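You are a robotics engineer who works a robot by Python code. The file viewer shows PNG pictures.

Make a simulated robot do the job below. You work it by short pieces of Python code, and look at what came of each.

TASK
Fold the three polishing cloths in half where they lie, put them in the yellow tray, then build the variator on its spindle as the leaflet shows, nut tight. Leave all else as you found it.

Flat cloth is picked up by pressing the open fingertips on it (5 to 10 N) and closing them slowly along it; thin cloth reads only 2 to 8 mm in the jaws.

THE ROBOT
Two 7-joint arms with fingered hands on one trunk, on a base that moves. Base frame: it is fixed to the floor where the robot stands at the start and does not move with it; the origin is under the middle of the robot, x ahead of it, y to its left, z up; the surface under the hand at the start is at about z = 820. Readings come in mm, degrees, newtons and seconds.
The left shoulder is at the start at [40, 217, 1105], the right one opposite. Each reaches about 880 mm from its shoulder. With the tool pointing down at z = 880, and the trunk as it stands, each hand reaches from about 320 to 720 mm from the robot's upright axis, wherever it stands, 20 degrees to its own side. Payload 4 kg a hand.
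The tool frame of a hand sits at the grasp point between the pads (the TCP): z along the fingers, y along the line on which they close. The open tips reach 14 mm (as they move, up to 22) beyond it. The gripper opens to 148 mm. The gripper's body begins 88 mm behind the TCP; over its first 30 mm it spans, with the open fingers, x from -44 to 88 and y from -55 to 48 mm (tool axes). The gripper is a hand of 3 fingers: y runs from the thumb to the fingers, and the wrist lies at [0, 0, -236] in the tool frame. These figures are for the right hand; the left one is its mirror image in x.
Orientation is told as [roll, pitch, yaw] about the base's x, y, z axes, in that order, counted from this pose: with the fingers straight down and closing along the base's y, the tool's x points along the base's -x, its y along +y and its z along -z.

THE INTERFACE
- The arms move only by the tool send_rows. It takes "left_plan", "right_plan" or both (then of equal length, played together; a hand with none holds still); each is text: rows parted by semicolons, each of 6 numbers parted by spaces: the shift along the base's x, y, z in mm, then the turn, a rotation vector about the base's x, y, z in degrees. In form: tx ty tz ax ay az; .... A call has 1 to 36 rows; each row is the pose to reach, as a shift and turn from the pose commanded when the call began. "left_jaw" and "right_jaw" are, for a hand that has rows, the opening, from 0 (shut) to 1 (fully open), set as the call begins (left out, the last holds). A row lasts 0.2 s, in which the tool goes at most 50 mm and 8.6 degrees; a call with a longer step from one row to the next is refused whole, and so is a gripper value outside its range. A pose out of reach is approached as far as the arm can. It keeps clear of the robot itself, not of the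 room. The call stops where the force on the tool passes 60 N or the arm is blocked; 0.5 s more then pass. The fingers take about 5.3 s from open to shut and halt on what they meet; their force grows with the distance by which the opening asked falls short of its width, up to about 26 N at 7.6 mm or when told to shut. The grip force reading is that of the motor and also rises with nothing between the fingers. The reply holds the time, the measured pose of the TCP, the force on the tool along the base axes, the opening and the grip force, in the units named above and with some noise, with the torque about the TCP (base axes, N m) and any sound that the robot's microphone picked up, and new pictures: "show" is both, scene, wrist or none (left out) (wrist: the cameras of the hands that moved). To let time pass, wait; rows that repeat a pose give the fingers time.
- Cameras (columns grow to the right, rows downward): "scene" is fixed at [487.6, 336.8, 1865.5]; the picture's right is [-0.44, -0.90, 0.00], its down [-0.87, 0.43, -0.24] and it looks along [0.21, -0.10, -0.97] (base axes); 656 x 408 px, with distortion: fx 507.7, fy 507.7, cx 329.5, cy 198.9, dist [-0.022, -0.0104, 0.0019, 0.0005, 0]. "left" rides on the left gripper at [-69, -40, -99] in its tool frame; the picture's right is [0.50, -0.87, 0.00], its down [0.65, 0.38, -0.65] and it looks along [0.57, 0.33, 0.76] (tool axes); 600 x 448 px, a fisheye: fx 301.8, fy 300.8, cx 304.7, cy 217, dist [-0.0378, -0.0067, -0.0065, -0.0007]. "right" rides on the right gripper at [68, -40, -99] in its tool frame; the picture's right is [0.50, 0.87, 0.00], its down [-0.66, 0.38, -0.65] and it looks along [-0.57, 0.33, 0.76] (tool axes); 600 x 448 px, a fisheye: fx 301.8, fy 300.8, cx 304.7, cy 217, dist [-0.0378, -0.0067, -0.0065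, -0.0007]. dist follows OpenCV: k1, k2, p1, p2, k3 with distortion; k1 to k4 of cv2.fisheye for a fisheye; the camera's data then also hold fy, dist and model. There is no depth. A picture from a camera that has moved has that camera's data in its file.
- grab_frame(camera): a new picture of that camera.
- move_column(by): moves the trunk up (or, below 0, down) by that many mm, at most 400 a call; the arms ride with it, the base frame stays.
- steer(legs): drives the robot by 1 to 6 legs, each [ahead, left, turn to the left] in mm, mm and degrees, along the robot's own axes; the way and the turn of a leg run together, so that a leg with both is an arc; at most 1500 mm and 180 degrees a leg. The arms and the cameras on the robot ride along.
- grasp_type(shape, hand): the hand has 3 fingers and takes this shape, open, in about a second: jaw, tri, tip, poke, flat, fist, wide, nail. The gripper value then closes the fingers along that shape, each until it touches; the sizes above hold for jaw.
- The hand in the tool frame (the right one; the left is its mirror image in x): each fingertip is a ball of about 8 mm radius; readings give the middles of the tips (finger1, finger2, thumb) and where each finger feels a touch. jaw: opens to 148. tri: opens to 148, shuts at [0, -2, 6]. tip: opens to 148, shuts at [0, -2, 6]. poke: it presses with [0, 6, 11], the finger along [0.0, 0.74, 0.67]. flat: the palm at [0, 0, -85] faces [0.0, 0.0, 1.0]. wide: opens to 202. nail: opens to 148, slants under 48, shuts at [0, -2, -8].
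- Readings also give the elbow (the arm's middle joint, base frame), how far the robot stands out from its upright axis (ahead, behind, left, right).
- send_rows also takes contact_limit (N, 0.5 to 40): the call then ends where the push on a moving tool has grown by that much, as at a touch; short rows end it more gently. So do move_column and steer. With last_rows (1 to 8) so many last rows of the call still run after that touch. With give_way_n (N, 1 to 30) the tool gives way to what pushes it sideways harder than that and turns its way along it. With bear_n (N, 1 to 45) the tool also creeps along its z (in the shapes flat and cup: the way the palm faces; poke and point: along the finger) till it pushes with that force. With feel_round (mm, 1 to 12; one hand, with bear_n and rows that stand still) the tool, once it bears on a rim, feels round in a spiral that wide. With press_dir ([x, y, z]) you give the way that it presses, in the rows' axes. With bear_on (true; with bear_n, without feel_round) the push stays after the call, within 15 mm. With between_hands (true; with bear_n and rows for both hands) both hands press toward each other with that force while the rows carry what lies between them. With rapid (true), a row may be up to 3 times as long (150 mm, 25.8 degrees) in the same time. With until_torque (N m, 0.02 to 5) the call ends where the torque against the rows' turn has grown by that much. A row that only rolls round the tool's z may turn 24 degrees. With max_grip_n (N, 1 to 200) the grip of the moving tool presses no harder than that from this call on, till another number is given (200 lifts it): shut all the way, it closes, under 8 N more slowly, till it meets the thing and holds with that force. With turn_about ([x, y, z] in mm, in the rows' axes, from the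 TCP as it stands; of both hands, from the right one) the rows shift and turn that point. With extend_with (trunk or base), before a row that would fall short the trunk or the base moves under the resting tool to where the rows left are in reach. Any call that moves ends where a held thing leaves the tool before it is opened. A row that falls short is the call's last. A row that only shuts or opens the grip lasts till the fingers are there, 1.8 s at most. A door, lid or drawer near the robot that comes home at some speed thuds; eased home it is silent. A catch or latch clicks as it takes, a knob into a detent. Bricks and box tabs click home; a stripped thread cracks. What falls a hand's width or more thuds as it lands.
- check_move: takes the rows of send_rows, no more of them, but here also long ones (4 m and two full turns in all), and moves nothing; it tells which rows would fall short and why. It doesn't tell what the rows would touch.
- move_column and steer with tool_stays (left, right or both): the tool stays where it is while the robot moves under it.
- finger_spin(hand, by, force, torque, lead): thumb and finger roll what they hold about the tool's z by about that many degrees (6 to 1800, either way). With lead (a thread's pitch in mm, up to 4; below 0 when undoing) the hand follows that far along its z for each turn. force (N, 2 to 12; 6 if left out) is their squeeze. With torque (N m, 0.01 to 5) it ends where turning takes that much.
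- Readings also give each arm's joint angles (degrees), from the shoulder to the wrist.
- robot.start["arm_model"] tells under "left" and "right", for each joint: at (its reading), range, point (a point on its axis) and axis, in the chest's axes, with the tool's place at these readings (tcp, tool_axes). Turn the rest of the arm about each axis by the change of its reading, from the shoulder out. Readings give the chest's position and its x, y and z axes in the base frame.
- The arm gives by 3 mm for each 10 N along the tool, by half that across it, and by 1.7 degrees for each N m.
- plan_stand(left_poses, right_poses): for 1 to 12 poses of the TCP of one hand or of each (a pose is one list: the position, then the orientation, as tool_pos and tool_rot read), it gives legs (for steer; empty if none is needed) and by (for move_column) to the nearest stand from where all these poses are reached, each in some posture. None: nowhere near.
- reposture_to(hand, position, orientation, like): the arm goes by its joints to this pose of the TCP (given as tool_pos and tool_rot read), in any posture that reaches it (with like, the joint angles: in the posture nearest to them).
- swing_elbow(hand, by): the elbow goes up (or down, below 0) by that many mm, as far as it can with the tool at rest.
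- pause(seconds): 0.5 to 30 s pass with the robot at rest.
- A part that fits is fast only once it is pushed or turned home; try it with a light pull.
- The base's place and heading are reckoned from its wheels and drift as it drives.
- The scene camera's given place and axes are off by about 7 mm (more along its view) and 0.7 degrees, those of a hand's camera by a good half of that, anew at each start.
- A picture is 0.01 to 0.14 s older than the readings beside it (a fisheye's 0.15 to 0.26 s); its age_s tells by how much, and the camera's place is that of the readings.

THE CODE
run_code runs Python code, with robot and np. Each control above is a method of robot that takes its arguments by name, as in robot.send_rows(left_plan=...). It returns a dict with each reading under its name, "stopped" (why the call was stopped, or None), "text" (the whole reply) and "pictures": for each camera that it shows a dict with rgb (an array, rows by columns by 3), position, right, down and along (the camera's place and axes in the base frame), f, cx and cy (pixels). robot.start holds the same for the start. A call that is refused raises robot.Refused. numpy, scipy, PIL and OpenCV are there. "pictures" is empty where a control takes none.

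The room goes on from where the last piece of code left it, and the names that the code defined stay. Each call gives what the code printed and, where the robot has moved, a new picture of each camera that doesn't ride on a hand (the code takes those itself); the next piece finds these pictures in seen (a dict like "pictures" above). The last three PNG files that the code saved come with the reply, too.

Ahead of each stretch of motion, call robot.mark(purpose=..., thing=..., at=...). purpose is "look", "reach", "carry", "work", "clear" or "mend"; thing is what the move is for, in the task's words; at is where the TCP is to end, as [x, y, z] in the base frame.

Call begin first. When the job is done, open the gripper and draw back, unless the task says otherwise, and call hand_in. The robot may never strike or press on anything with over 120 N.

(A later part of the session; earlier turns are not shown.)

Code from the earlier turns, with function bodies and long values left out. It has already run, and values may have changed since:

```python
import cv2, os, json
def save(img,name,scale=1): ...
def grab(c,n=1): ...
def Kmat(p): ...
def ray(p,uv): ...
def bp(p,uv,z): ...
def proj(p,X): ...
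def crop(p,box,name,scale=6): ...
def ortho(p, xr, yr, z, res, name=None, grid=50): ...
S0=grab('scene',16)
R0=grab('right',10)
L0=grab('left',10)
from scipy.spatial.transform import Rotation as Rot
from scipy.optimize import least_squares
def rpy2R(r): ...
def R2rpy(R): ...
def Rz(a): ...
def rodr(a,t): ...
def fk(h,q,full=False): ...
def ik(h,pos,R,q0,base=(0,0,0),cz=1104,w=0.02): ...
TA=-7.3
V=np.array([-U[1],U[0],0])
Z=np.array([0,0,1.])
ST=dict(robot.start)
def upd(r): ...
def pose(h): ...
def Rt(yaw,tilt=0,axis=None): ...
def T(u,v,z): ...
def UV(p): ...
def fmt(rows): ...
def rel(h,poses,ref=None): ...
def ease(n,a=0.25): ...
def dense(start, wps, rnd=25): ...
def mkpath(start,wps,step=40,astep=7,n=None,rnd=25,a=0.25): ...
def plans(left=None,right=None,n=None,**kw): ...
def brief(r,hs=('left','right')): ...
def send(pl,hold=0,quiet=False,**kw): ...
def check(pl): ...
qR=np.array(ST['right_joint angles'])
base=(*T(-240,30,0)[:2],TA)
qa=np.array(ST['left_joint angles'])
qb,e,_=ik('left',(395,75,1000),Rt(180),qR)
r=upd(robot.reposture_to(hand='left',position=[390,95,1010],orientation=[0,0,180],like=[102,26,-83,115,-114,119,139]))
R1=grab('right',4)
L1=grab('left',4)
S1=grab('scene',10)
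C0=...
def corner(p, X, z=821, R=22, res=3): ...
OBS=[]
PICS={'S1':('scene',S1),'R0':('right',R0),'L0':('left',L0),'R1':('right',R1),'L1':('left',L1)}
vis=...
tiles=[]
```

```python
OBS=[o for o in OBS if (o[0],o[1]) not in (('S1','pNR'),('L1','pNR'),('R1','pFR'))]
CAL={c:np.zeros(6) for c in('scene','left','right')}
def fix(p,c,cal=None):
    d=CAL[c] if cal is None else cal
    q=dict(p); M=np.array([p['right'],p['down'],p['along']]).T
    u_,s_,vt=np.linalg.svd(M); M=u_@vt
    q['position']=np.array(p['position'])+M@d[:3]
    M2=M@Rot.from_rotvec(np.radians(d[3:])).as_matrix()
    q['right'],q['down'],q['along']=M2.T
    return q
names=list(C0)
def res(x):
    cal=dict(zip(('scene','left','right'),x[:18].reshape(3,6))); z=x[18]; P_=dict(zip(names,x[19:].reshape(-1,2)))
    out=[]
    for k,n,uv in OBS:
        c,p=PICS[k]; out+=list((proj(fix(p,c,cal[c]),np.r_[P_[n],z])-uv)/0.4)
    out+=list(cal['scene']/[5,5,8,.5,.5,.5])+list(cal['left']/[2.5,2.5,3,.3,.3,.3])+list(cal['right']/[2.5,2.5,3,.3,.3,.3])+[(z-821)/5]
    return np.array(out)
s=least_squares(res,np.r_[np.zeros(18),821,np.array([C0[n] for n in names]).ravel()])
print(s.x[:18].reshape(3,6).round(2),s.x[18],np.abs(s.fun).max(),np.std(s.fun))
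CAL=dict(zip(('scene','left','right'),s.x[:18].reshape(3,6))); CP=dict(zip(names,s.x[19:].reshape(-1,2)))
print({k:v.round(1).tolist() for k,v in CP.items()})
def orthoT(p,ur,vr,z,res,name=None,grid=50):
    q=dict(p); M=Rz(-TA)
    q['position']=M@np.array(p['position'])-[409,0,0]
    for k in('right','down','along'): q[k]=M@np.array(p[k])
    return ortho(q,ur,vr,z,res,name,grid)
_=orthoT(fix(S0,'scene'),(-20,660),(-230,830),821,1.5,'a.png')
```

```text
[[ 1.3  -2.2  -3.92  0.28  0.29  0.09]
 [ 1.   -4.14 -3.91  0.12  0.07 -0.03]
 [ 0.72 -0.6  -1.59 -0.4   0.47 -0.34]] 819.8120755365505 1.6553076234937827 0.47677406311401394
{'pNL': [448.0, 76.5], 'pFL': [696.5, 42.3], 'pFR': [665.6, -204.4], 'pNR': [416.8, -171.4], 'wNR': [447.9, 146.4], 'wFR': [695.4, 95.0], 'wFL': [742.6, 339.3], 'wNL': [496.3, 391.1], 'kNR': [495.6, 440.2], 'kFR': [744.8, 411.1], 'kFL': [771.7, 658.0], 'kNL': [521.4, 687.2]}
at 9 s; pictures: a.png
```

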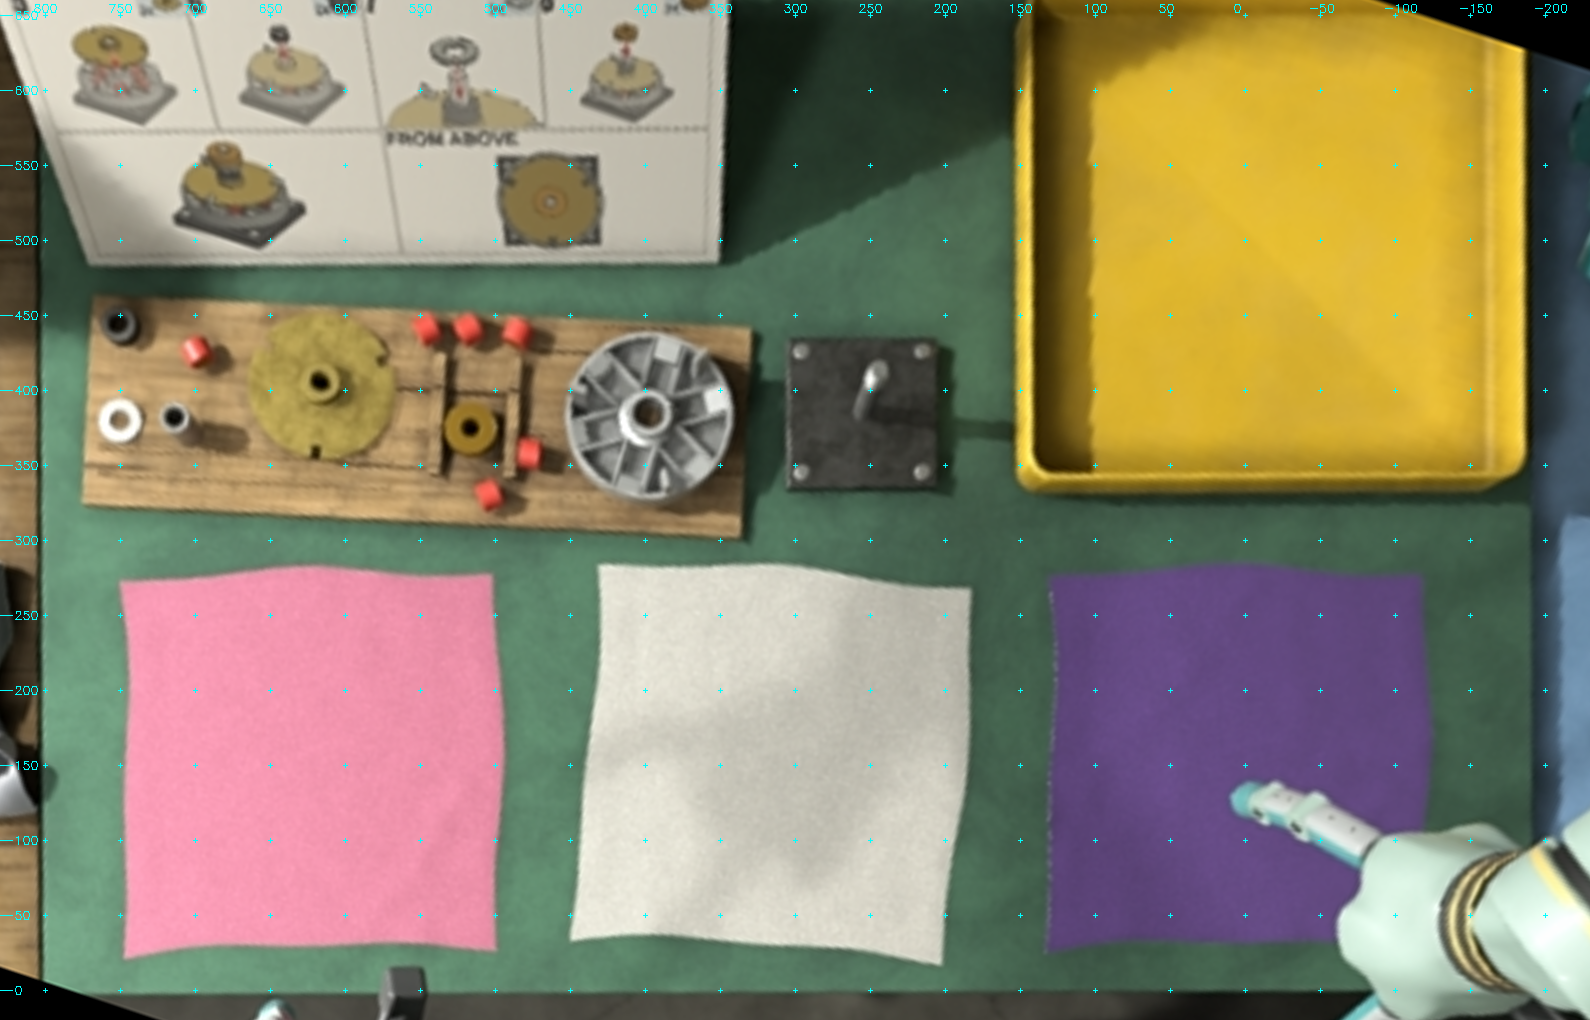

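```python
def leg(target,head,cur=None):
    x,y,h=ST['robot x, y, heading'] if cur is None else cur
    d=Rz(-h)@np.array([target[0]-x,target[1]-y,0]); t=np.radians(head-h)
    k=1 if abs(t)<1e-6 else np.sin(t/2)/(t/2)
    d=Rz(-np.degrees(t)/2)@d/k
    return [round(float(d[0]),1),round(float(d[1]),1),round(float(head-h),2)]
print(ST['robot x, y, heading'])
lg=leg(T(-242,12,0),TA); print(lg)
robot.mark(purpose='reach',thing='purple polishing cloth',at=T(145,-105,1010).round().tolist())
r=upd(robot.steer(legs=[lg])); brief(r); print(r['robot x, y, heading'],UV(r['robot x, y, heading'][:2]))
R2=grab('right',3); L2=grab('left',3)
_=orthoT(fix(R2,'right'),(-60,360),(-200,250),821,2,'a.png'); _=orthoT(fix(L2,'left'),(-60,360),(-200,250),821,2,'b.png')
```

```text
[2.5, 0.4, -0.0]
[165.1, 0.8, -7.3]
t 11.5 stopped None
  left [559.7, 33.2, 1009.4] [0.0, -0.1, 172.6] F [5.1, 2.7, 2.3] T [-0.58, 0.84, -0.02] open 147.8 grip 0.1 q [105.4, 29.2, -81.0, 117.4, -112.3, 121.5, 138.8]
  right [525.5, -181.5, 1010.3] [0.0, 0.3, -7.6] F [-0.4, -0.3, 0.2] T [0.06, -0.08, 0.0] open 61.3 grip 0.0 q [106.1, 33.8, -81.3, 120.2, -111.2, 121.6, 137.3]
[158.9, -9.5, -7.4] [-250.18085929   10.7675691 ]
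at 12 s; pictures: scene, a.png, b.png
```

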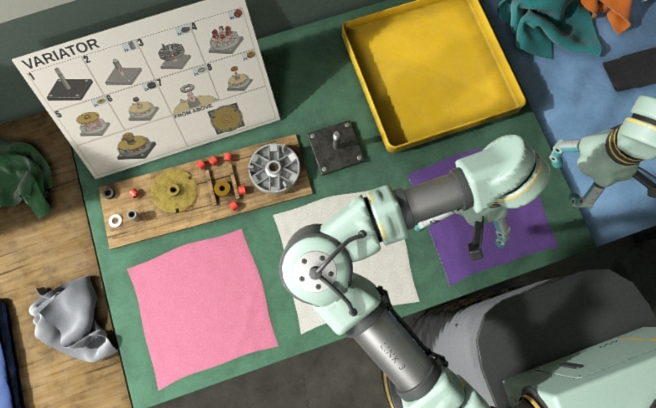

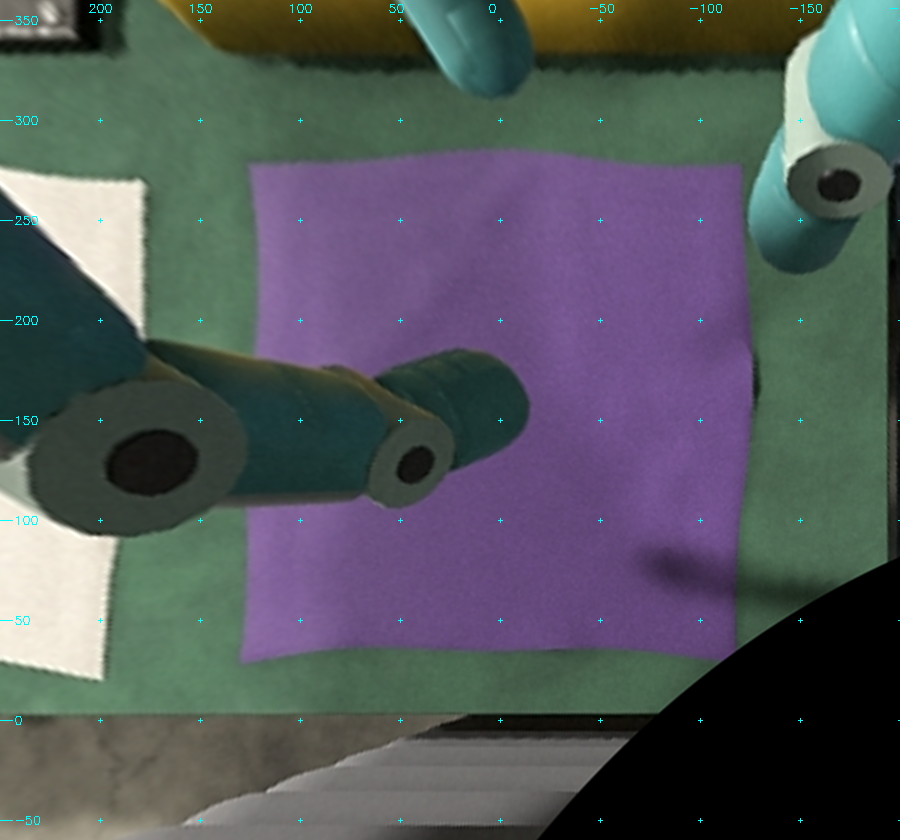

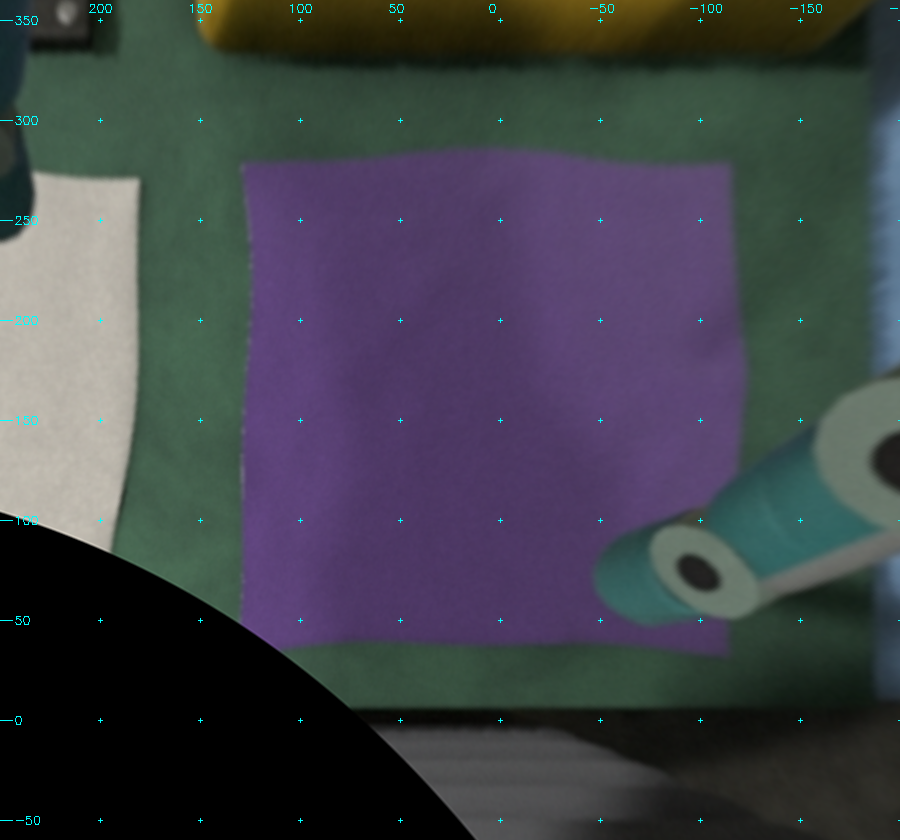

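```python
print(ST['right_fingertips'],ST['left_fingertips'])
RL=Rt(180+TA); RR=Rt(TA)
robot.mark(purpose='reach',thing='purple polishing cloth',at=T(154.5,-114,850).round().tolist())
r=send(plans(left=[(T(154.5,117,850),RL)],right=[(T(154.5,-114,850),RR)],n=12),left_jaw=0.41,right_jaw=0.41)
print(ST['right_fingertips'],ST['left_fingertips'])
def both(n=2,sc=1.4):
    global Lp,Rp
    Lp=grab('left',n); Rp=grab('right',n)
    save(np.hstack([Lp['rgb'],Rp['rgb']]),'w.png',sc)
both()
_=orthoT(fix(Rp,'right'),(0,320),(-200,200),821,2,'a.png'); _=orthoT(fix(Lp,'left'),(0,320),(-200,200),821,2,'b.png')
```

```text
[[32.9, 19.2, 6.6], [-32.8, 18.7, 6.4], [-0.2, -38.4, 6.1]] [[-71.3, 41.6, 5.1], [71.3, 40.3, 6.2], [-1.0, -82.8, 6.0]]
t 15.2 stopped None
  left [572.4, 44.9, 850.5] [0.0, 0.0, 172.6] F [4.9, 2.5, 2.3] T [-0.53, 0.8, 0.0] open 60.5 grip 0.1 q [87.5, 32.2, -90.3, 121.5, -128.0, 109.0, 144.2]
  right [543.1, -183.2, 850.3] [0.0, 0.2, -7.5] F [0.1, -0.4, -0.2] T [0.08, -0.01, -0.01] open 61.3 grip 0.1 q [87.7, 34.4, -90.5, 122.1, -127.6, 108.7, 143.0]
  extra {"left joints allow a turn about the tool's z of": [330.0, -50.0], "right joints allow a turn about the tool's z of": [60.0, -330.0]}
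[[32.9, 19.2, 6.6], [-32.8, 18.7, 6.4], [-0.2, -38.4, 6.1]] [[-33.6, 19.2, 5.8], [33.6, 18.8, 6.3], [-0.2, -39.4, 6.4]]
at 15 s; pictures: scene, w.png, a.png, b.png
```

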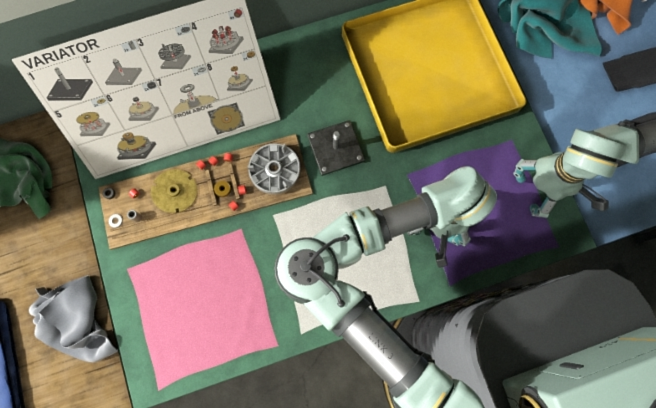

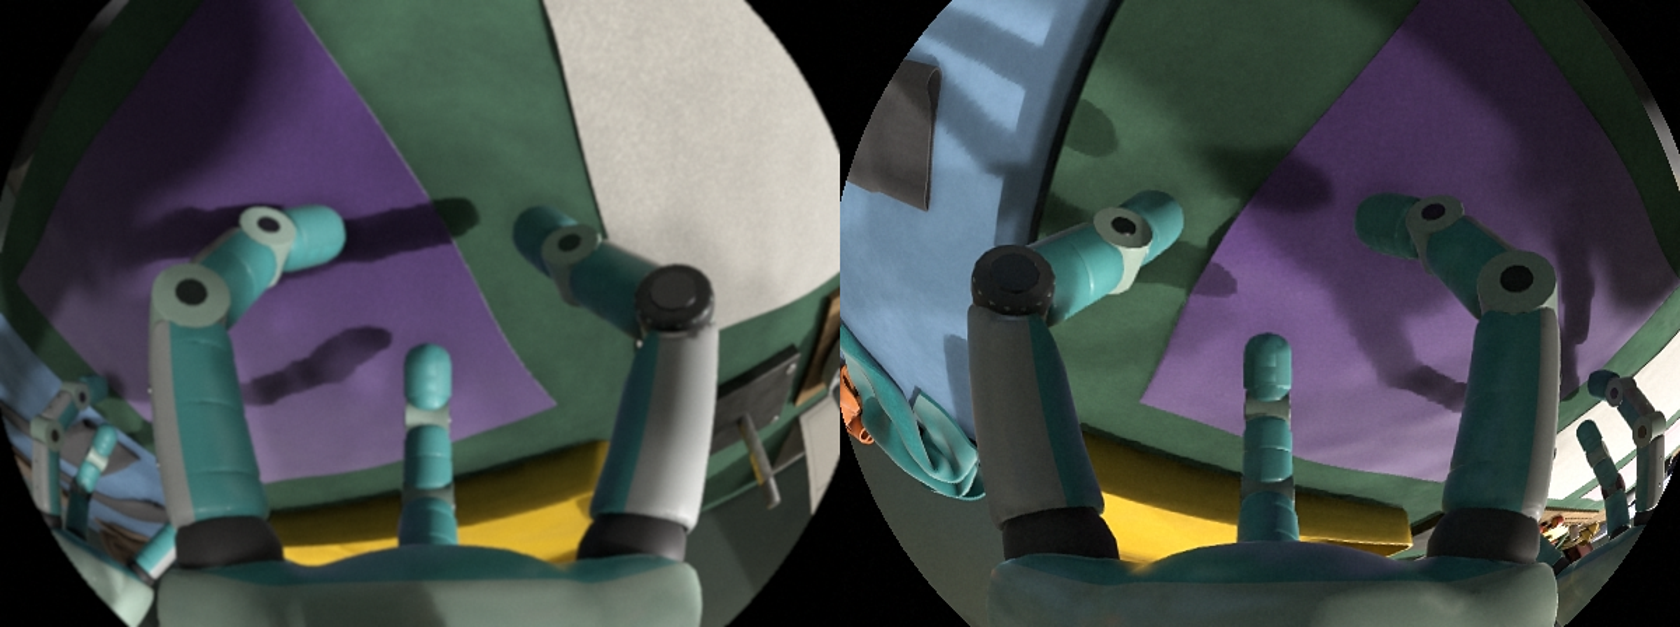

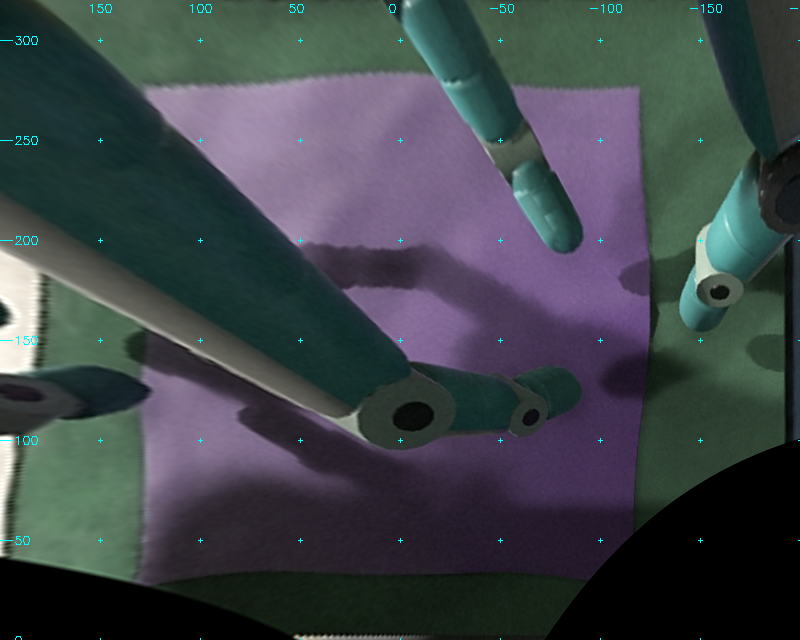

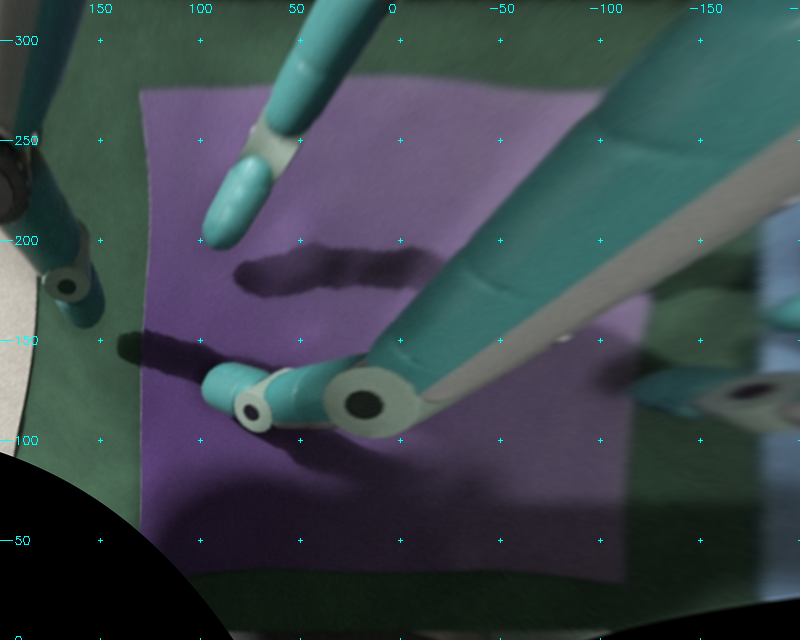

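```python
robot.mark(purpose='reach',thing='purple polishing cloth',at=T(154.5,-114,834).round().tolist())
pl={'left':[(T(154.5,117,z),RL) for z in(844,839,837)],'right':[(T(154.5,-114,z),RR) for z in(844,839,837)]}
r=send(pl,hold=4,bear_n=8)
```

```text
t 17.0 stopped None
  left [573.4, 44.8, 836.5] [0.0, 0.1, 172.5] F [4.6, 3.0, 2.9] T [-0.61, 0.76, 0.0] open 60.5 grip 0.0 q [85.9, 32.1, -91.2, 120.9, -129.4, 107.9, 144.3]
  right [544.7, -184.5, 835.4] [0.2, -0.2, -7.0] F [-0.8, -0.5, 10.5] T [0.24, 0.05, 0.02] open 60.9 grip 0.0 q [85.9, 34.7, -91.3, 121.7, -129.3, 107.2, 142.6]
  extra {'left_mean force': [4.83, 2.42, 2.03], 'right_mean force': [-0.69, -0.15, 12.03], "left joints allow a turn about the tool's z of": [330.0, -50.0], "right joints allow a turn about the tool's z of": [60.0, -330.0]}
at 17 s; pictures: scene
```

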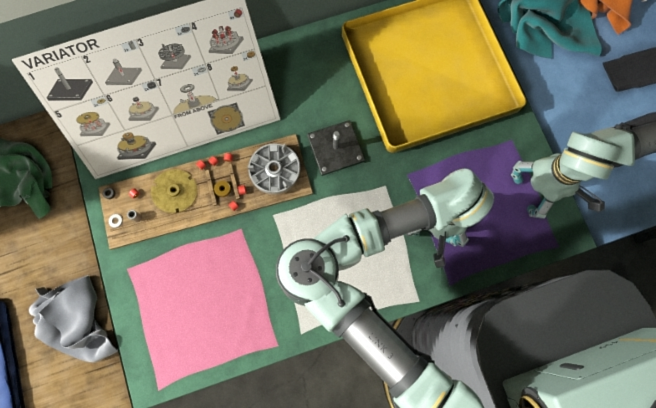

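```python
def raw(left=None,right=None,quiet=False,**kw):
    a={}
    for h,w in(('left',left),('right',right)):
        if w is not None: a[h+'_plan']=fmt([np.r_[x,np.zeros(6)][:6] for x in w])
    r=upd(robot.send_rows(**a,**kw))
    if not quiet: brief(r,[k[:-5] for k in a])
    return r
r=raw(left=[(0,0,-3.2)],right=[(0,0,0.5)])
```

```text
t 17.7 stopped None
  left [573.3, 44.5, 835.2] [0.1, 0.1, 172.6] F [4.7, 2.6, 6.9] T [-0.62, 0.79, -0.02] open 60.6 grip 0.1 q [85.7, 32.1, -91.2, 120.9, -129.6, 107.7, 144.4]
  right [544.3, -184.9, 835.4] [0.2, -0.1, -7.0] F [-0.1, -0.7, 9.1] T [0.19, 0.15, -0.02] open 61.2 grip 0.1 q [85.9, 34.7, -91.4, 121.7, -129.3, 107.3, 142.6]
  extra {"left joints allow a turn about the tool's z of": [330.0, -50.0], "right joints allow a turn about the tool's z of": [60.0, -330.0]}
at 18 s; pictures: scene
```

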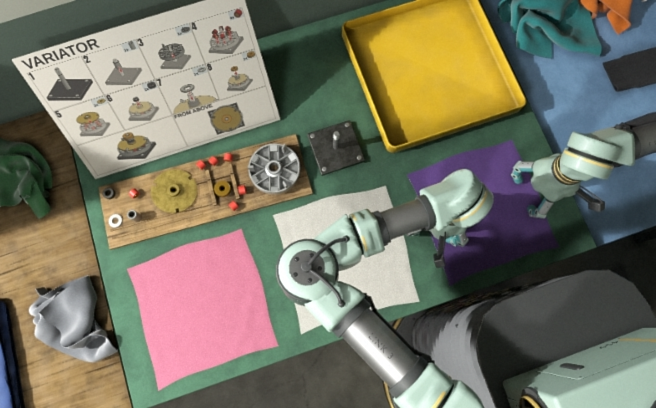

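```python
robot.mark(purpose='work',thing='purple polishing cloth',at=T(154.5,-101,835).round().tolist())
f=[min(1,(i+1)/10) for i in range(14)]
r=raw(left=[-V*13*t-Z*1.0 for t in f],right=[V*13*t for t in f],left_jaw=0,right_jaw=0)
print(ST['right_fingertips'],ST['left_fingertips'])
both()
```

```text
t 21.1 stopped None
  left [571.9, 31.3, 832.1] [0.0, 0.0, 172.5] F [4.5, 2.0, 1.7] T [-0.54, 0.73, -0.02] open 3.5 grip 25.3 q [85.3, 29.9, -91.2, 120.0, -130.1, 108.0, 145.6]
  right [546.6, -171.7, 832.7] [-0.1, -0.2, -7.0] F [0.2, 0.3, 1.8] T [0.04, 0.01, -0.03] open 13.2 grip 25.9 q [85.7, 32.4, -91.5, 121.1, -130.0, 107.7, 144.1]
  extra {'left_mean force': [4.68, 3.48, 4.03], 'right_mean force': [-1.2, -3.51, 6.97], "left joints allow a turn about the tool's z of": [330.0, -50.0], "right joints allow a turn about the tool's z of": [50.0, -330.0]}
[[12.8, 4.2, -1.1], [-14.0, 9.5, 1.0], [-0.1, 7.8, -0.2]] [[-8.9, -2.2, -3.0], [5.9, -2.5, -1.8], [0.2, 21.8, -8.2]]
at 21 s; pictures: scene, w.png
```

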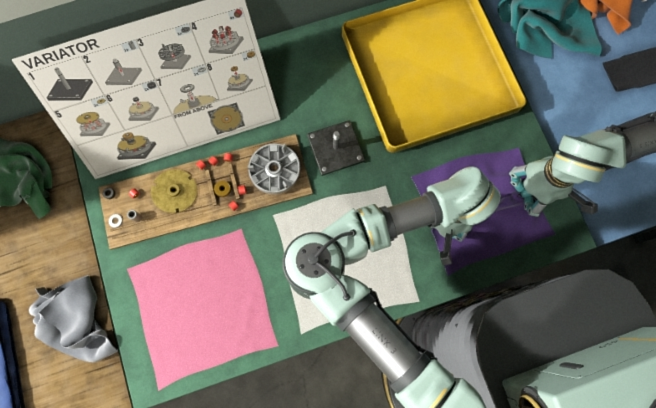

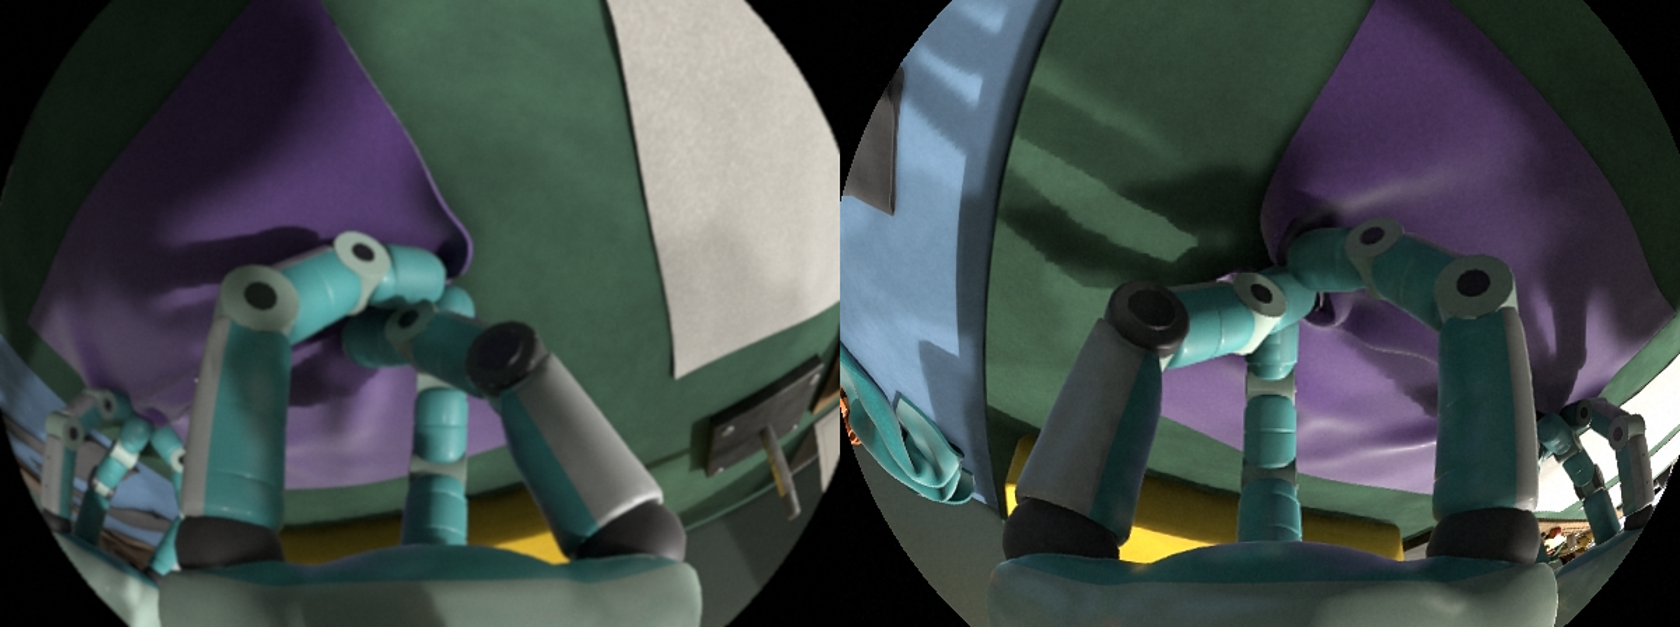

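```python
robot.mark(purpose='work',thing='purple polishing cloth',at=T(154.5,-101,865).round().tolist())
r=raw(left=[Z*z for z in(6,14,23,32)],right=[Z*z for z in(6,14,23,32)])
print(ST['right_fingertips'],ST['left_fingertips'])
both()
crop(Lp,(150,80,450,330),'a.png',4); crop(Rp,(150,80,450,330),'b.png',4)
```

```text
t 22.6 stopped None
  left [571.8, 31.9, 864.4] [0.0, 0.0, 172.6] F [4.9, 1.7, 1.8] T [-0.51, 0.8, -0.02] open 2.7 grip 26.0 q [88.8, 30.0, -89.1, 120.5, -126.9, 110.6, 144.5]
  right [546.0, -171.7, 864.7] [-0.2, -0.2, -7.0] F [0.5, 0.6, -0.3] T [0.03, 0.03, -0.02] open 7.8 grip 25.5 q [89.1, 32.4, -89.4, 121.5, -126.8, 110.4, 143.1]
  extra {"left joints allow a turn about the tool's z of": [330.0, -50.0], "right joints allow a turn about the tool's z of": [60.0, -330.0]}
[[13.1, 6.2, 1.1], [-14.4, 10.2, 2.5], [-0.3, 7.9, 0.4]] [[-8.1, -2.3, -2.5], [5.6, -3.1, -1.8], [0.2, 21.8, -8.2]]
at 23 s; pictures: scene, w.png, a.png, b.png
```

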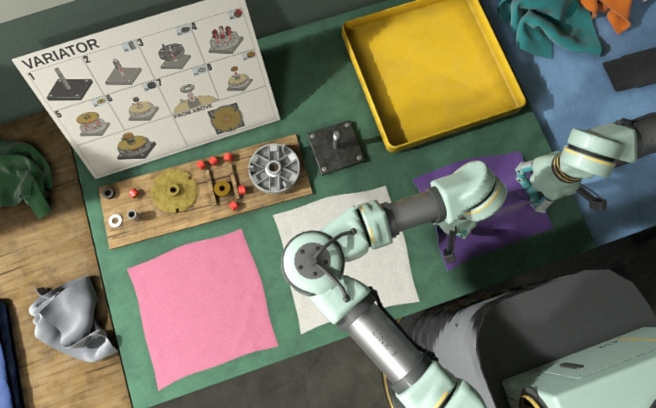

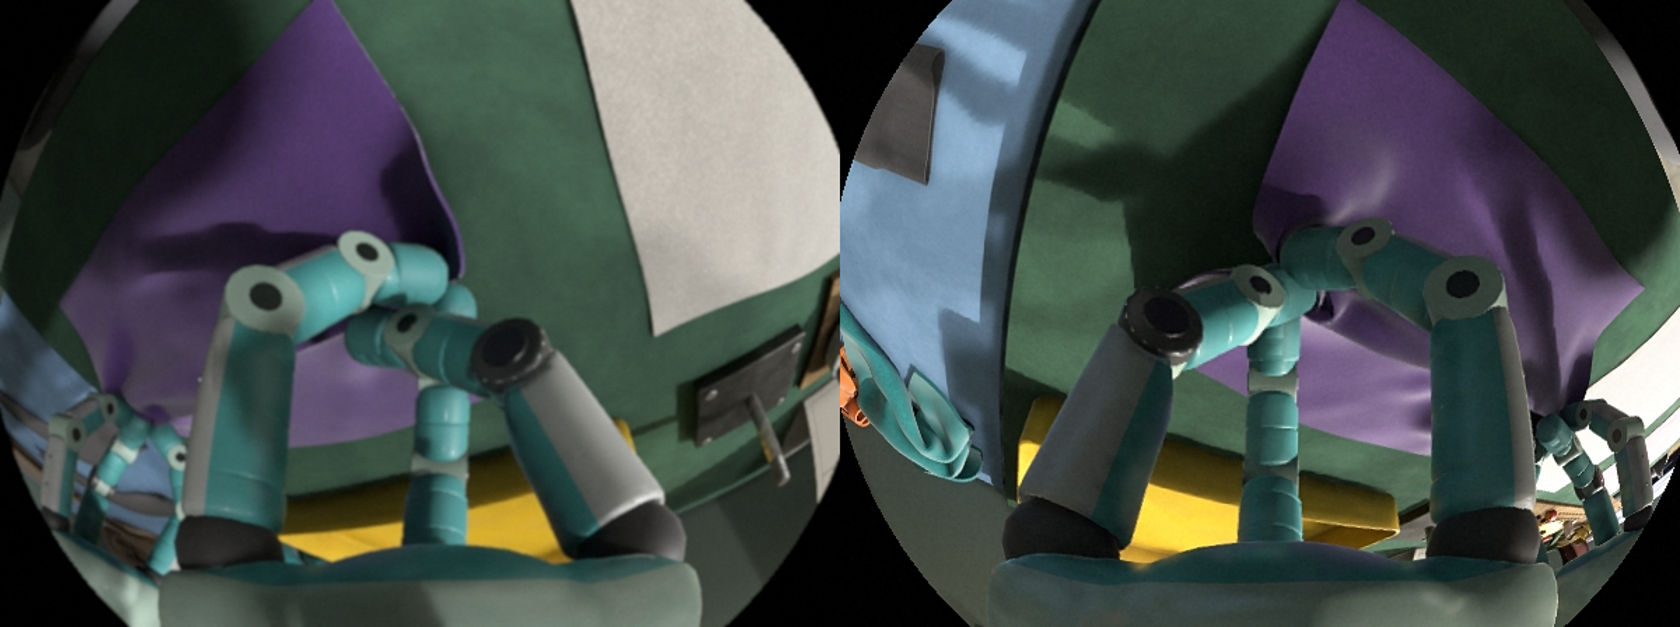

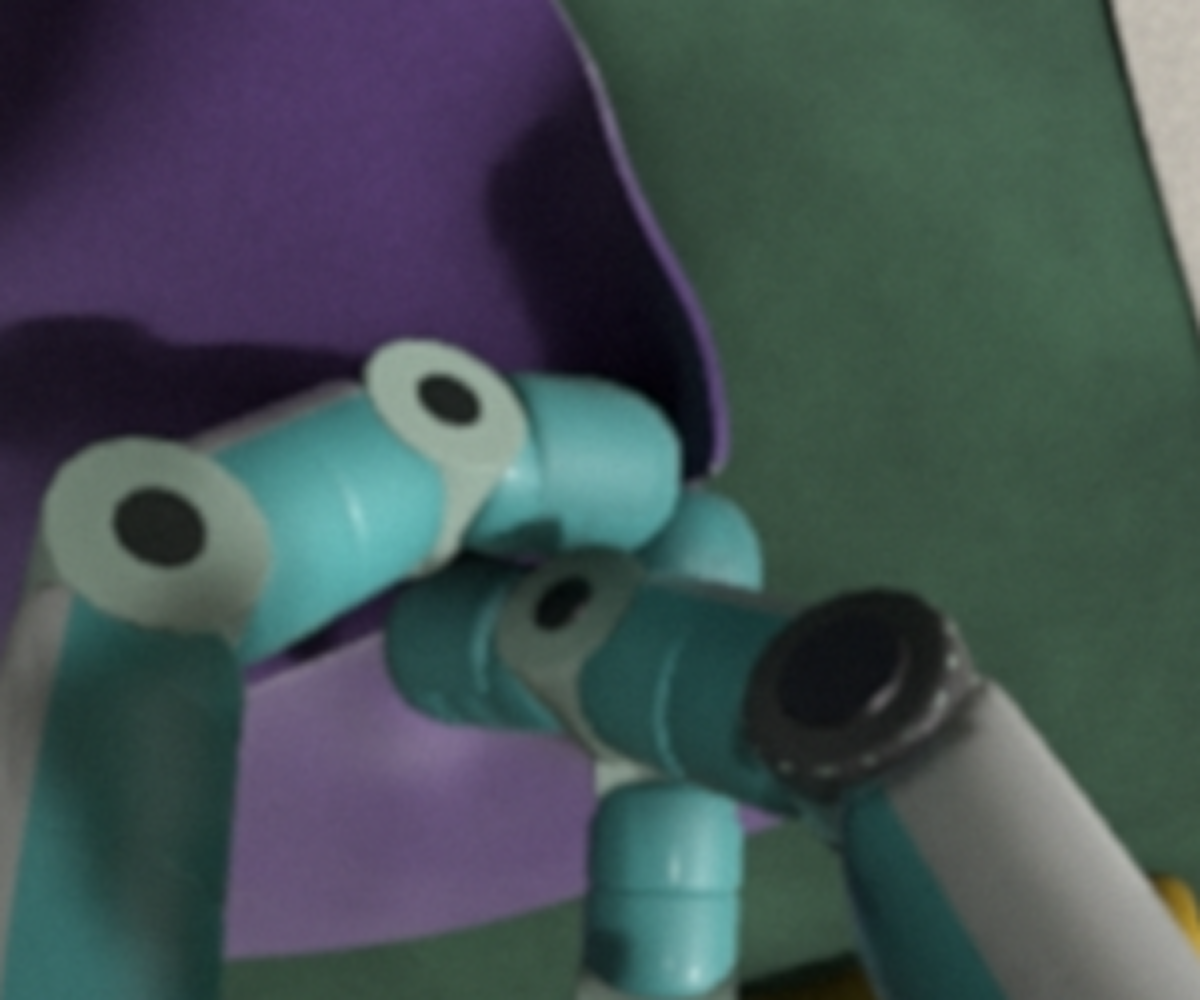

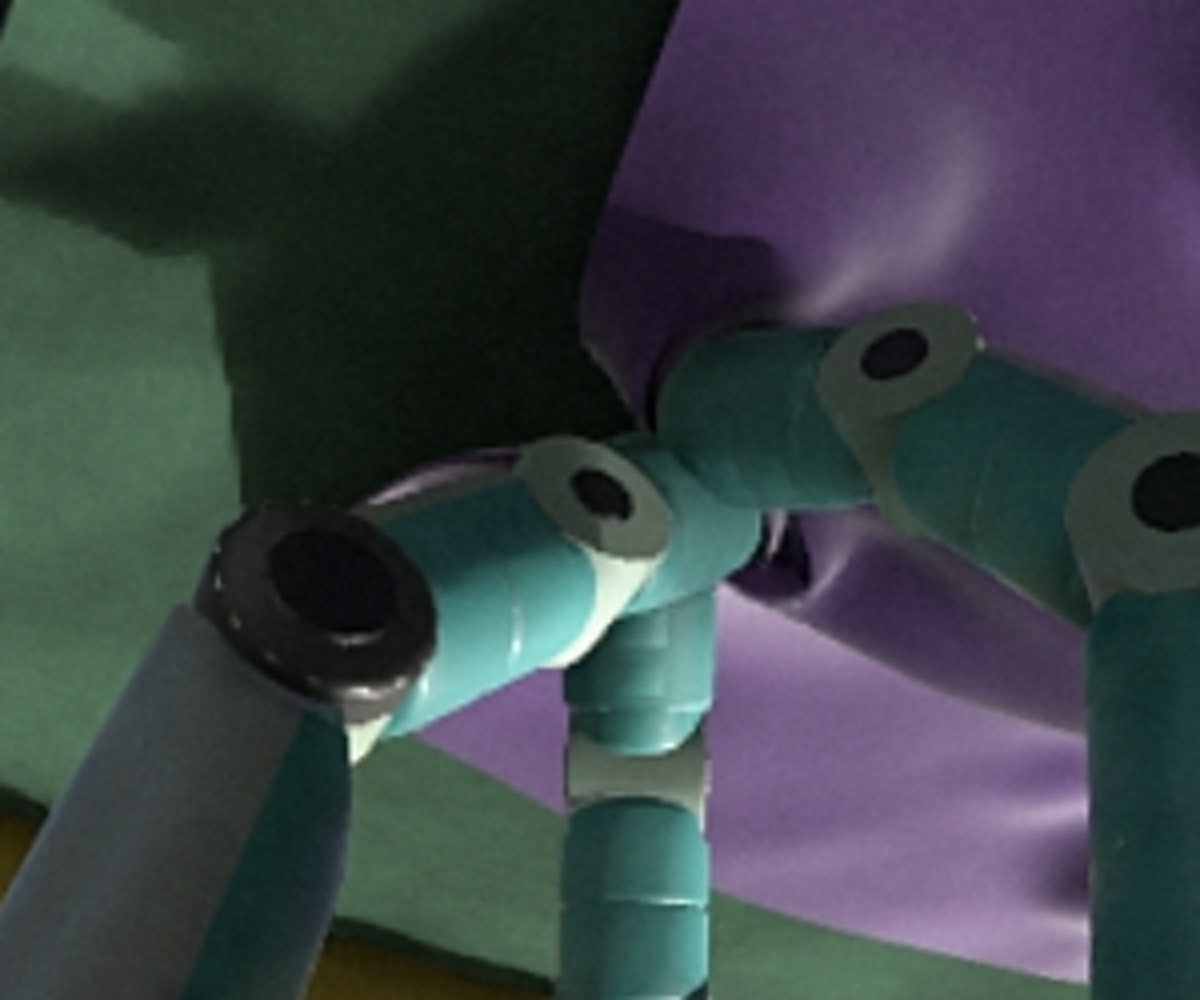

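```python
robot.mark(purpose='work',thing='purple polishing cloth',at=T(235,-101,975).round().tolist())
r=send(plans(left=[(T(154.5,104,950),RL),(T(190,104,975),RL),(T(245,104,975),RL)],right=[(T(154.5,-101,950),RR),(T(190,-101,975),RR),(T(245,-101,975),RR)],step=22))
both()
S=grab('scene',3); crop(S,(370,100,656,330),'a.png',4)
```

```text
t 24.1 stopped stopped in row 5 (left hand): the held thing left the tool; the commanded pose is now the measured one
  left [606.8, 26.6, 969.0] [0.0, -0.1, 173.0] F [4.2, 2.8, 2.0] T [-0.59, 0.7, -0.01] open 0.0 grip 26.1 q [101.1, 28.4, -85.3, 109.9, -117.4, 118.0, 133.1]
  right [580.9, -176.5, 968.6] [0.1, 0.2, -7.4] F [-0.4, 0.0, -0.6] T [0.0, -0.09, 0.0] open 7.8 grip 25.7 q [101.3, 30.9, -85.7, 110.8, -117.1, 117.9, 131.3]
  extra {"left joints allow a turn about the tool's z of": [310.0, -70.0], "right joints allow a turn about the tool's z of": [70.0, -310.0], 'stopped in row 5 (left hand)': 'the held thing left the tool; the commanded pose is now the measured one'}
at 25 s; pictures: scene, w.png, a.png
```

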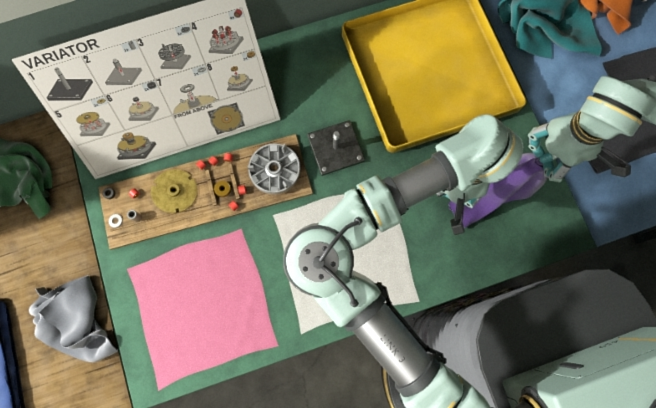

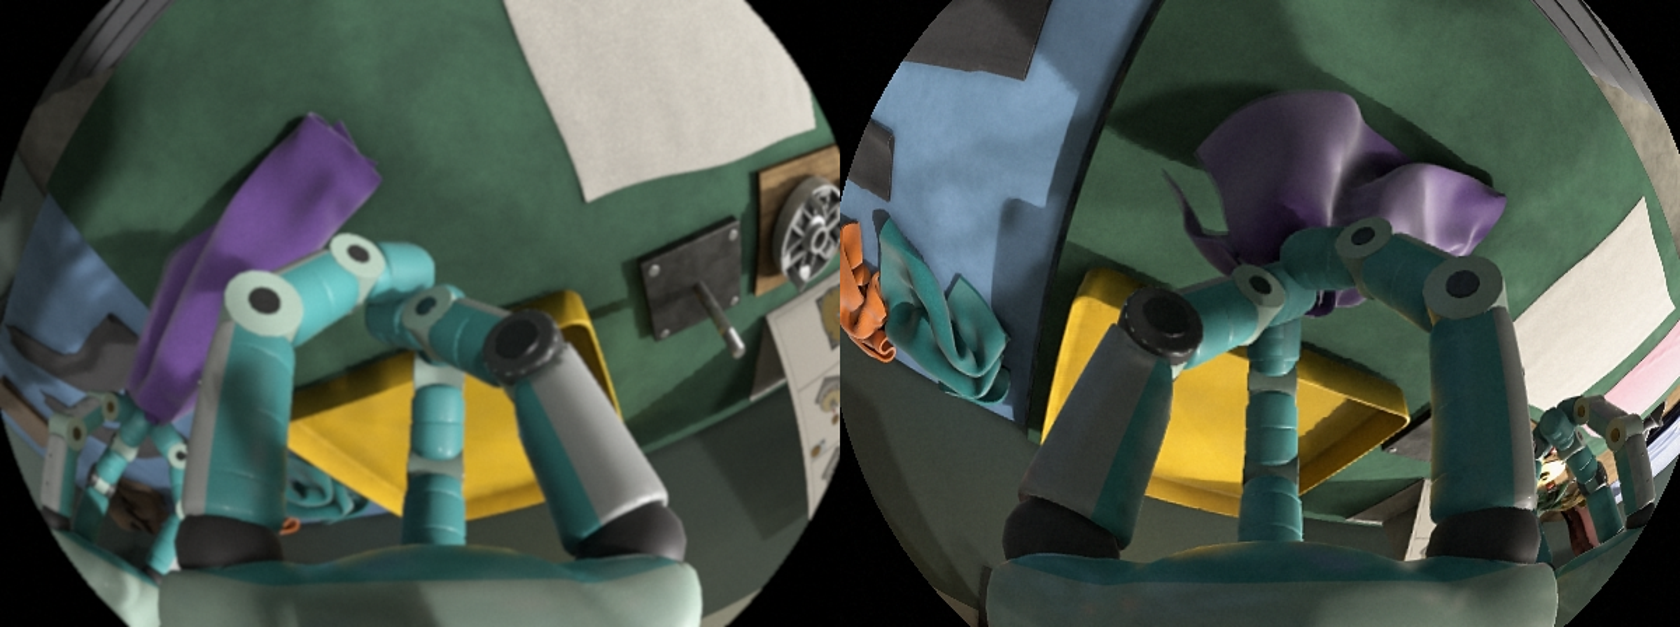

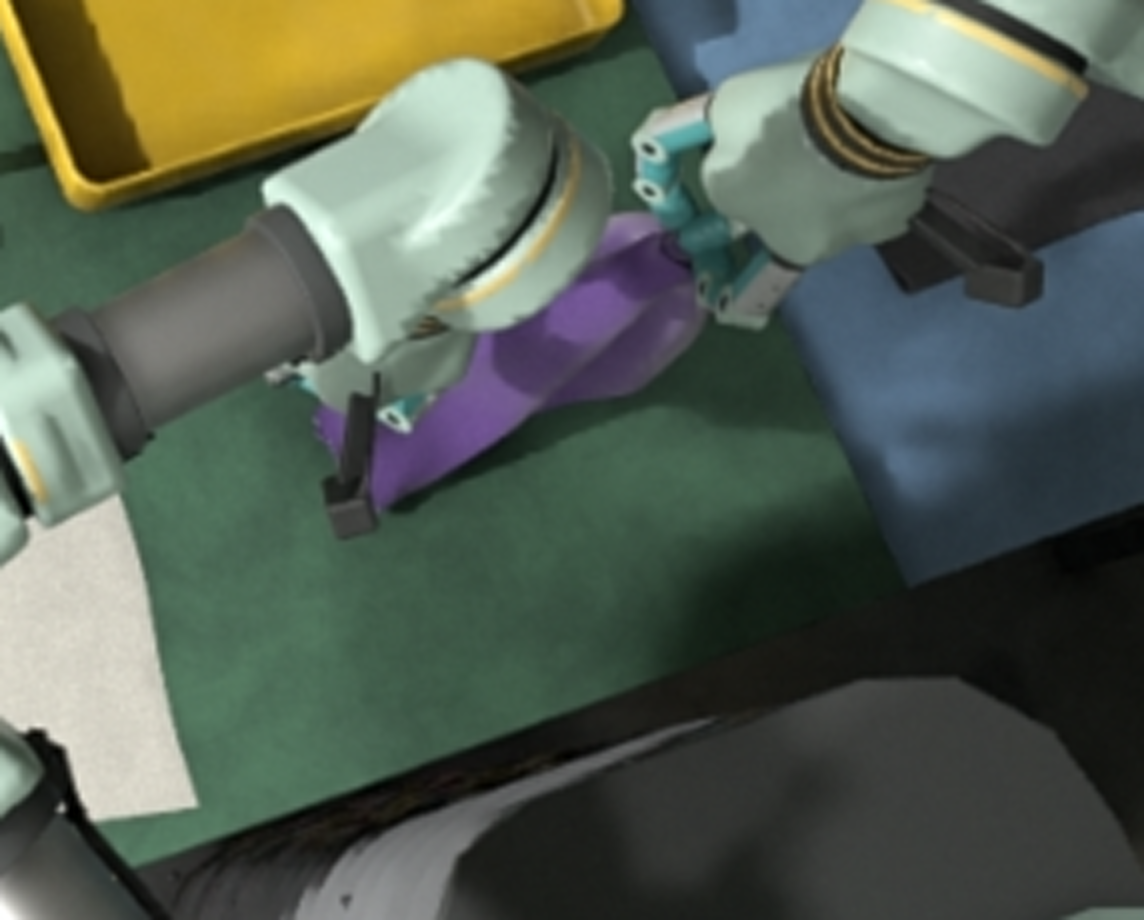

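```python
Lp=grab('left',8); Rp=grab('right',8); S=grab('scene',8)
def gam(p,g=0.6): q=dict(p); q['rgb']=255*(np.clip(p['rgb'],0,255)/255)**g; return q
crop(gam(Lp),(70,50,320,320),'a.png',4); crop(gam(Rp),(200,30,500,260),'b.png',4)
_=orthoT(gam(fix(Lp,'left')),(40,320),(-200,160),821,3,'c.png')
print(ST['right_fingertips'],ST['left_fingertips'])
```

```text
[[12.7, 5.3, 0.8], [-14.4, 10.2, 2.5], [-0.3, 7.9, 0.4]] [[-5.8, -2.5, -1.3], [4.9, -5.0, -2.4], [-0.2, 19.9, -9.0]]
at 26 s; pictures: a.png, b.png, c.png
```

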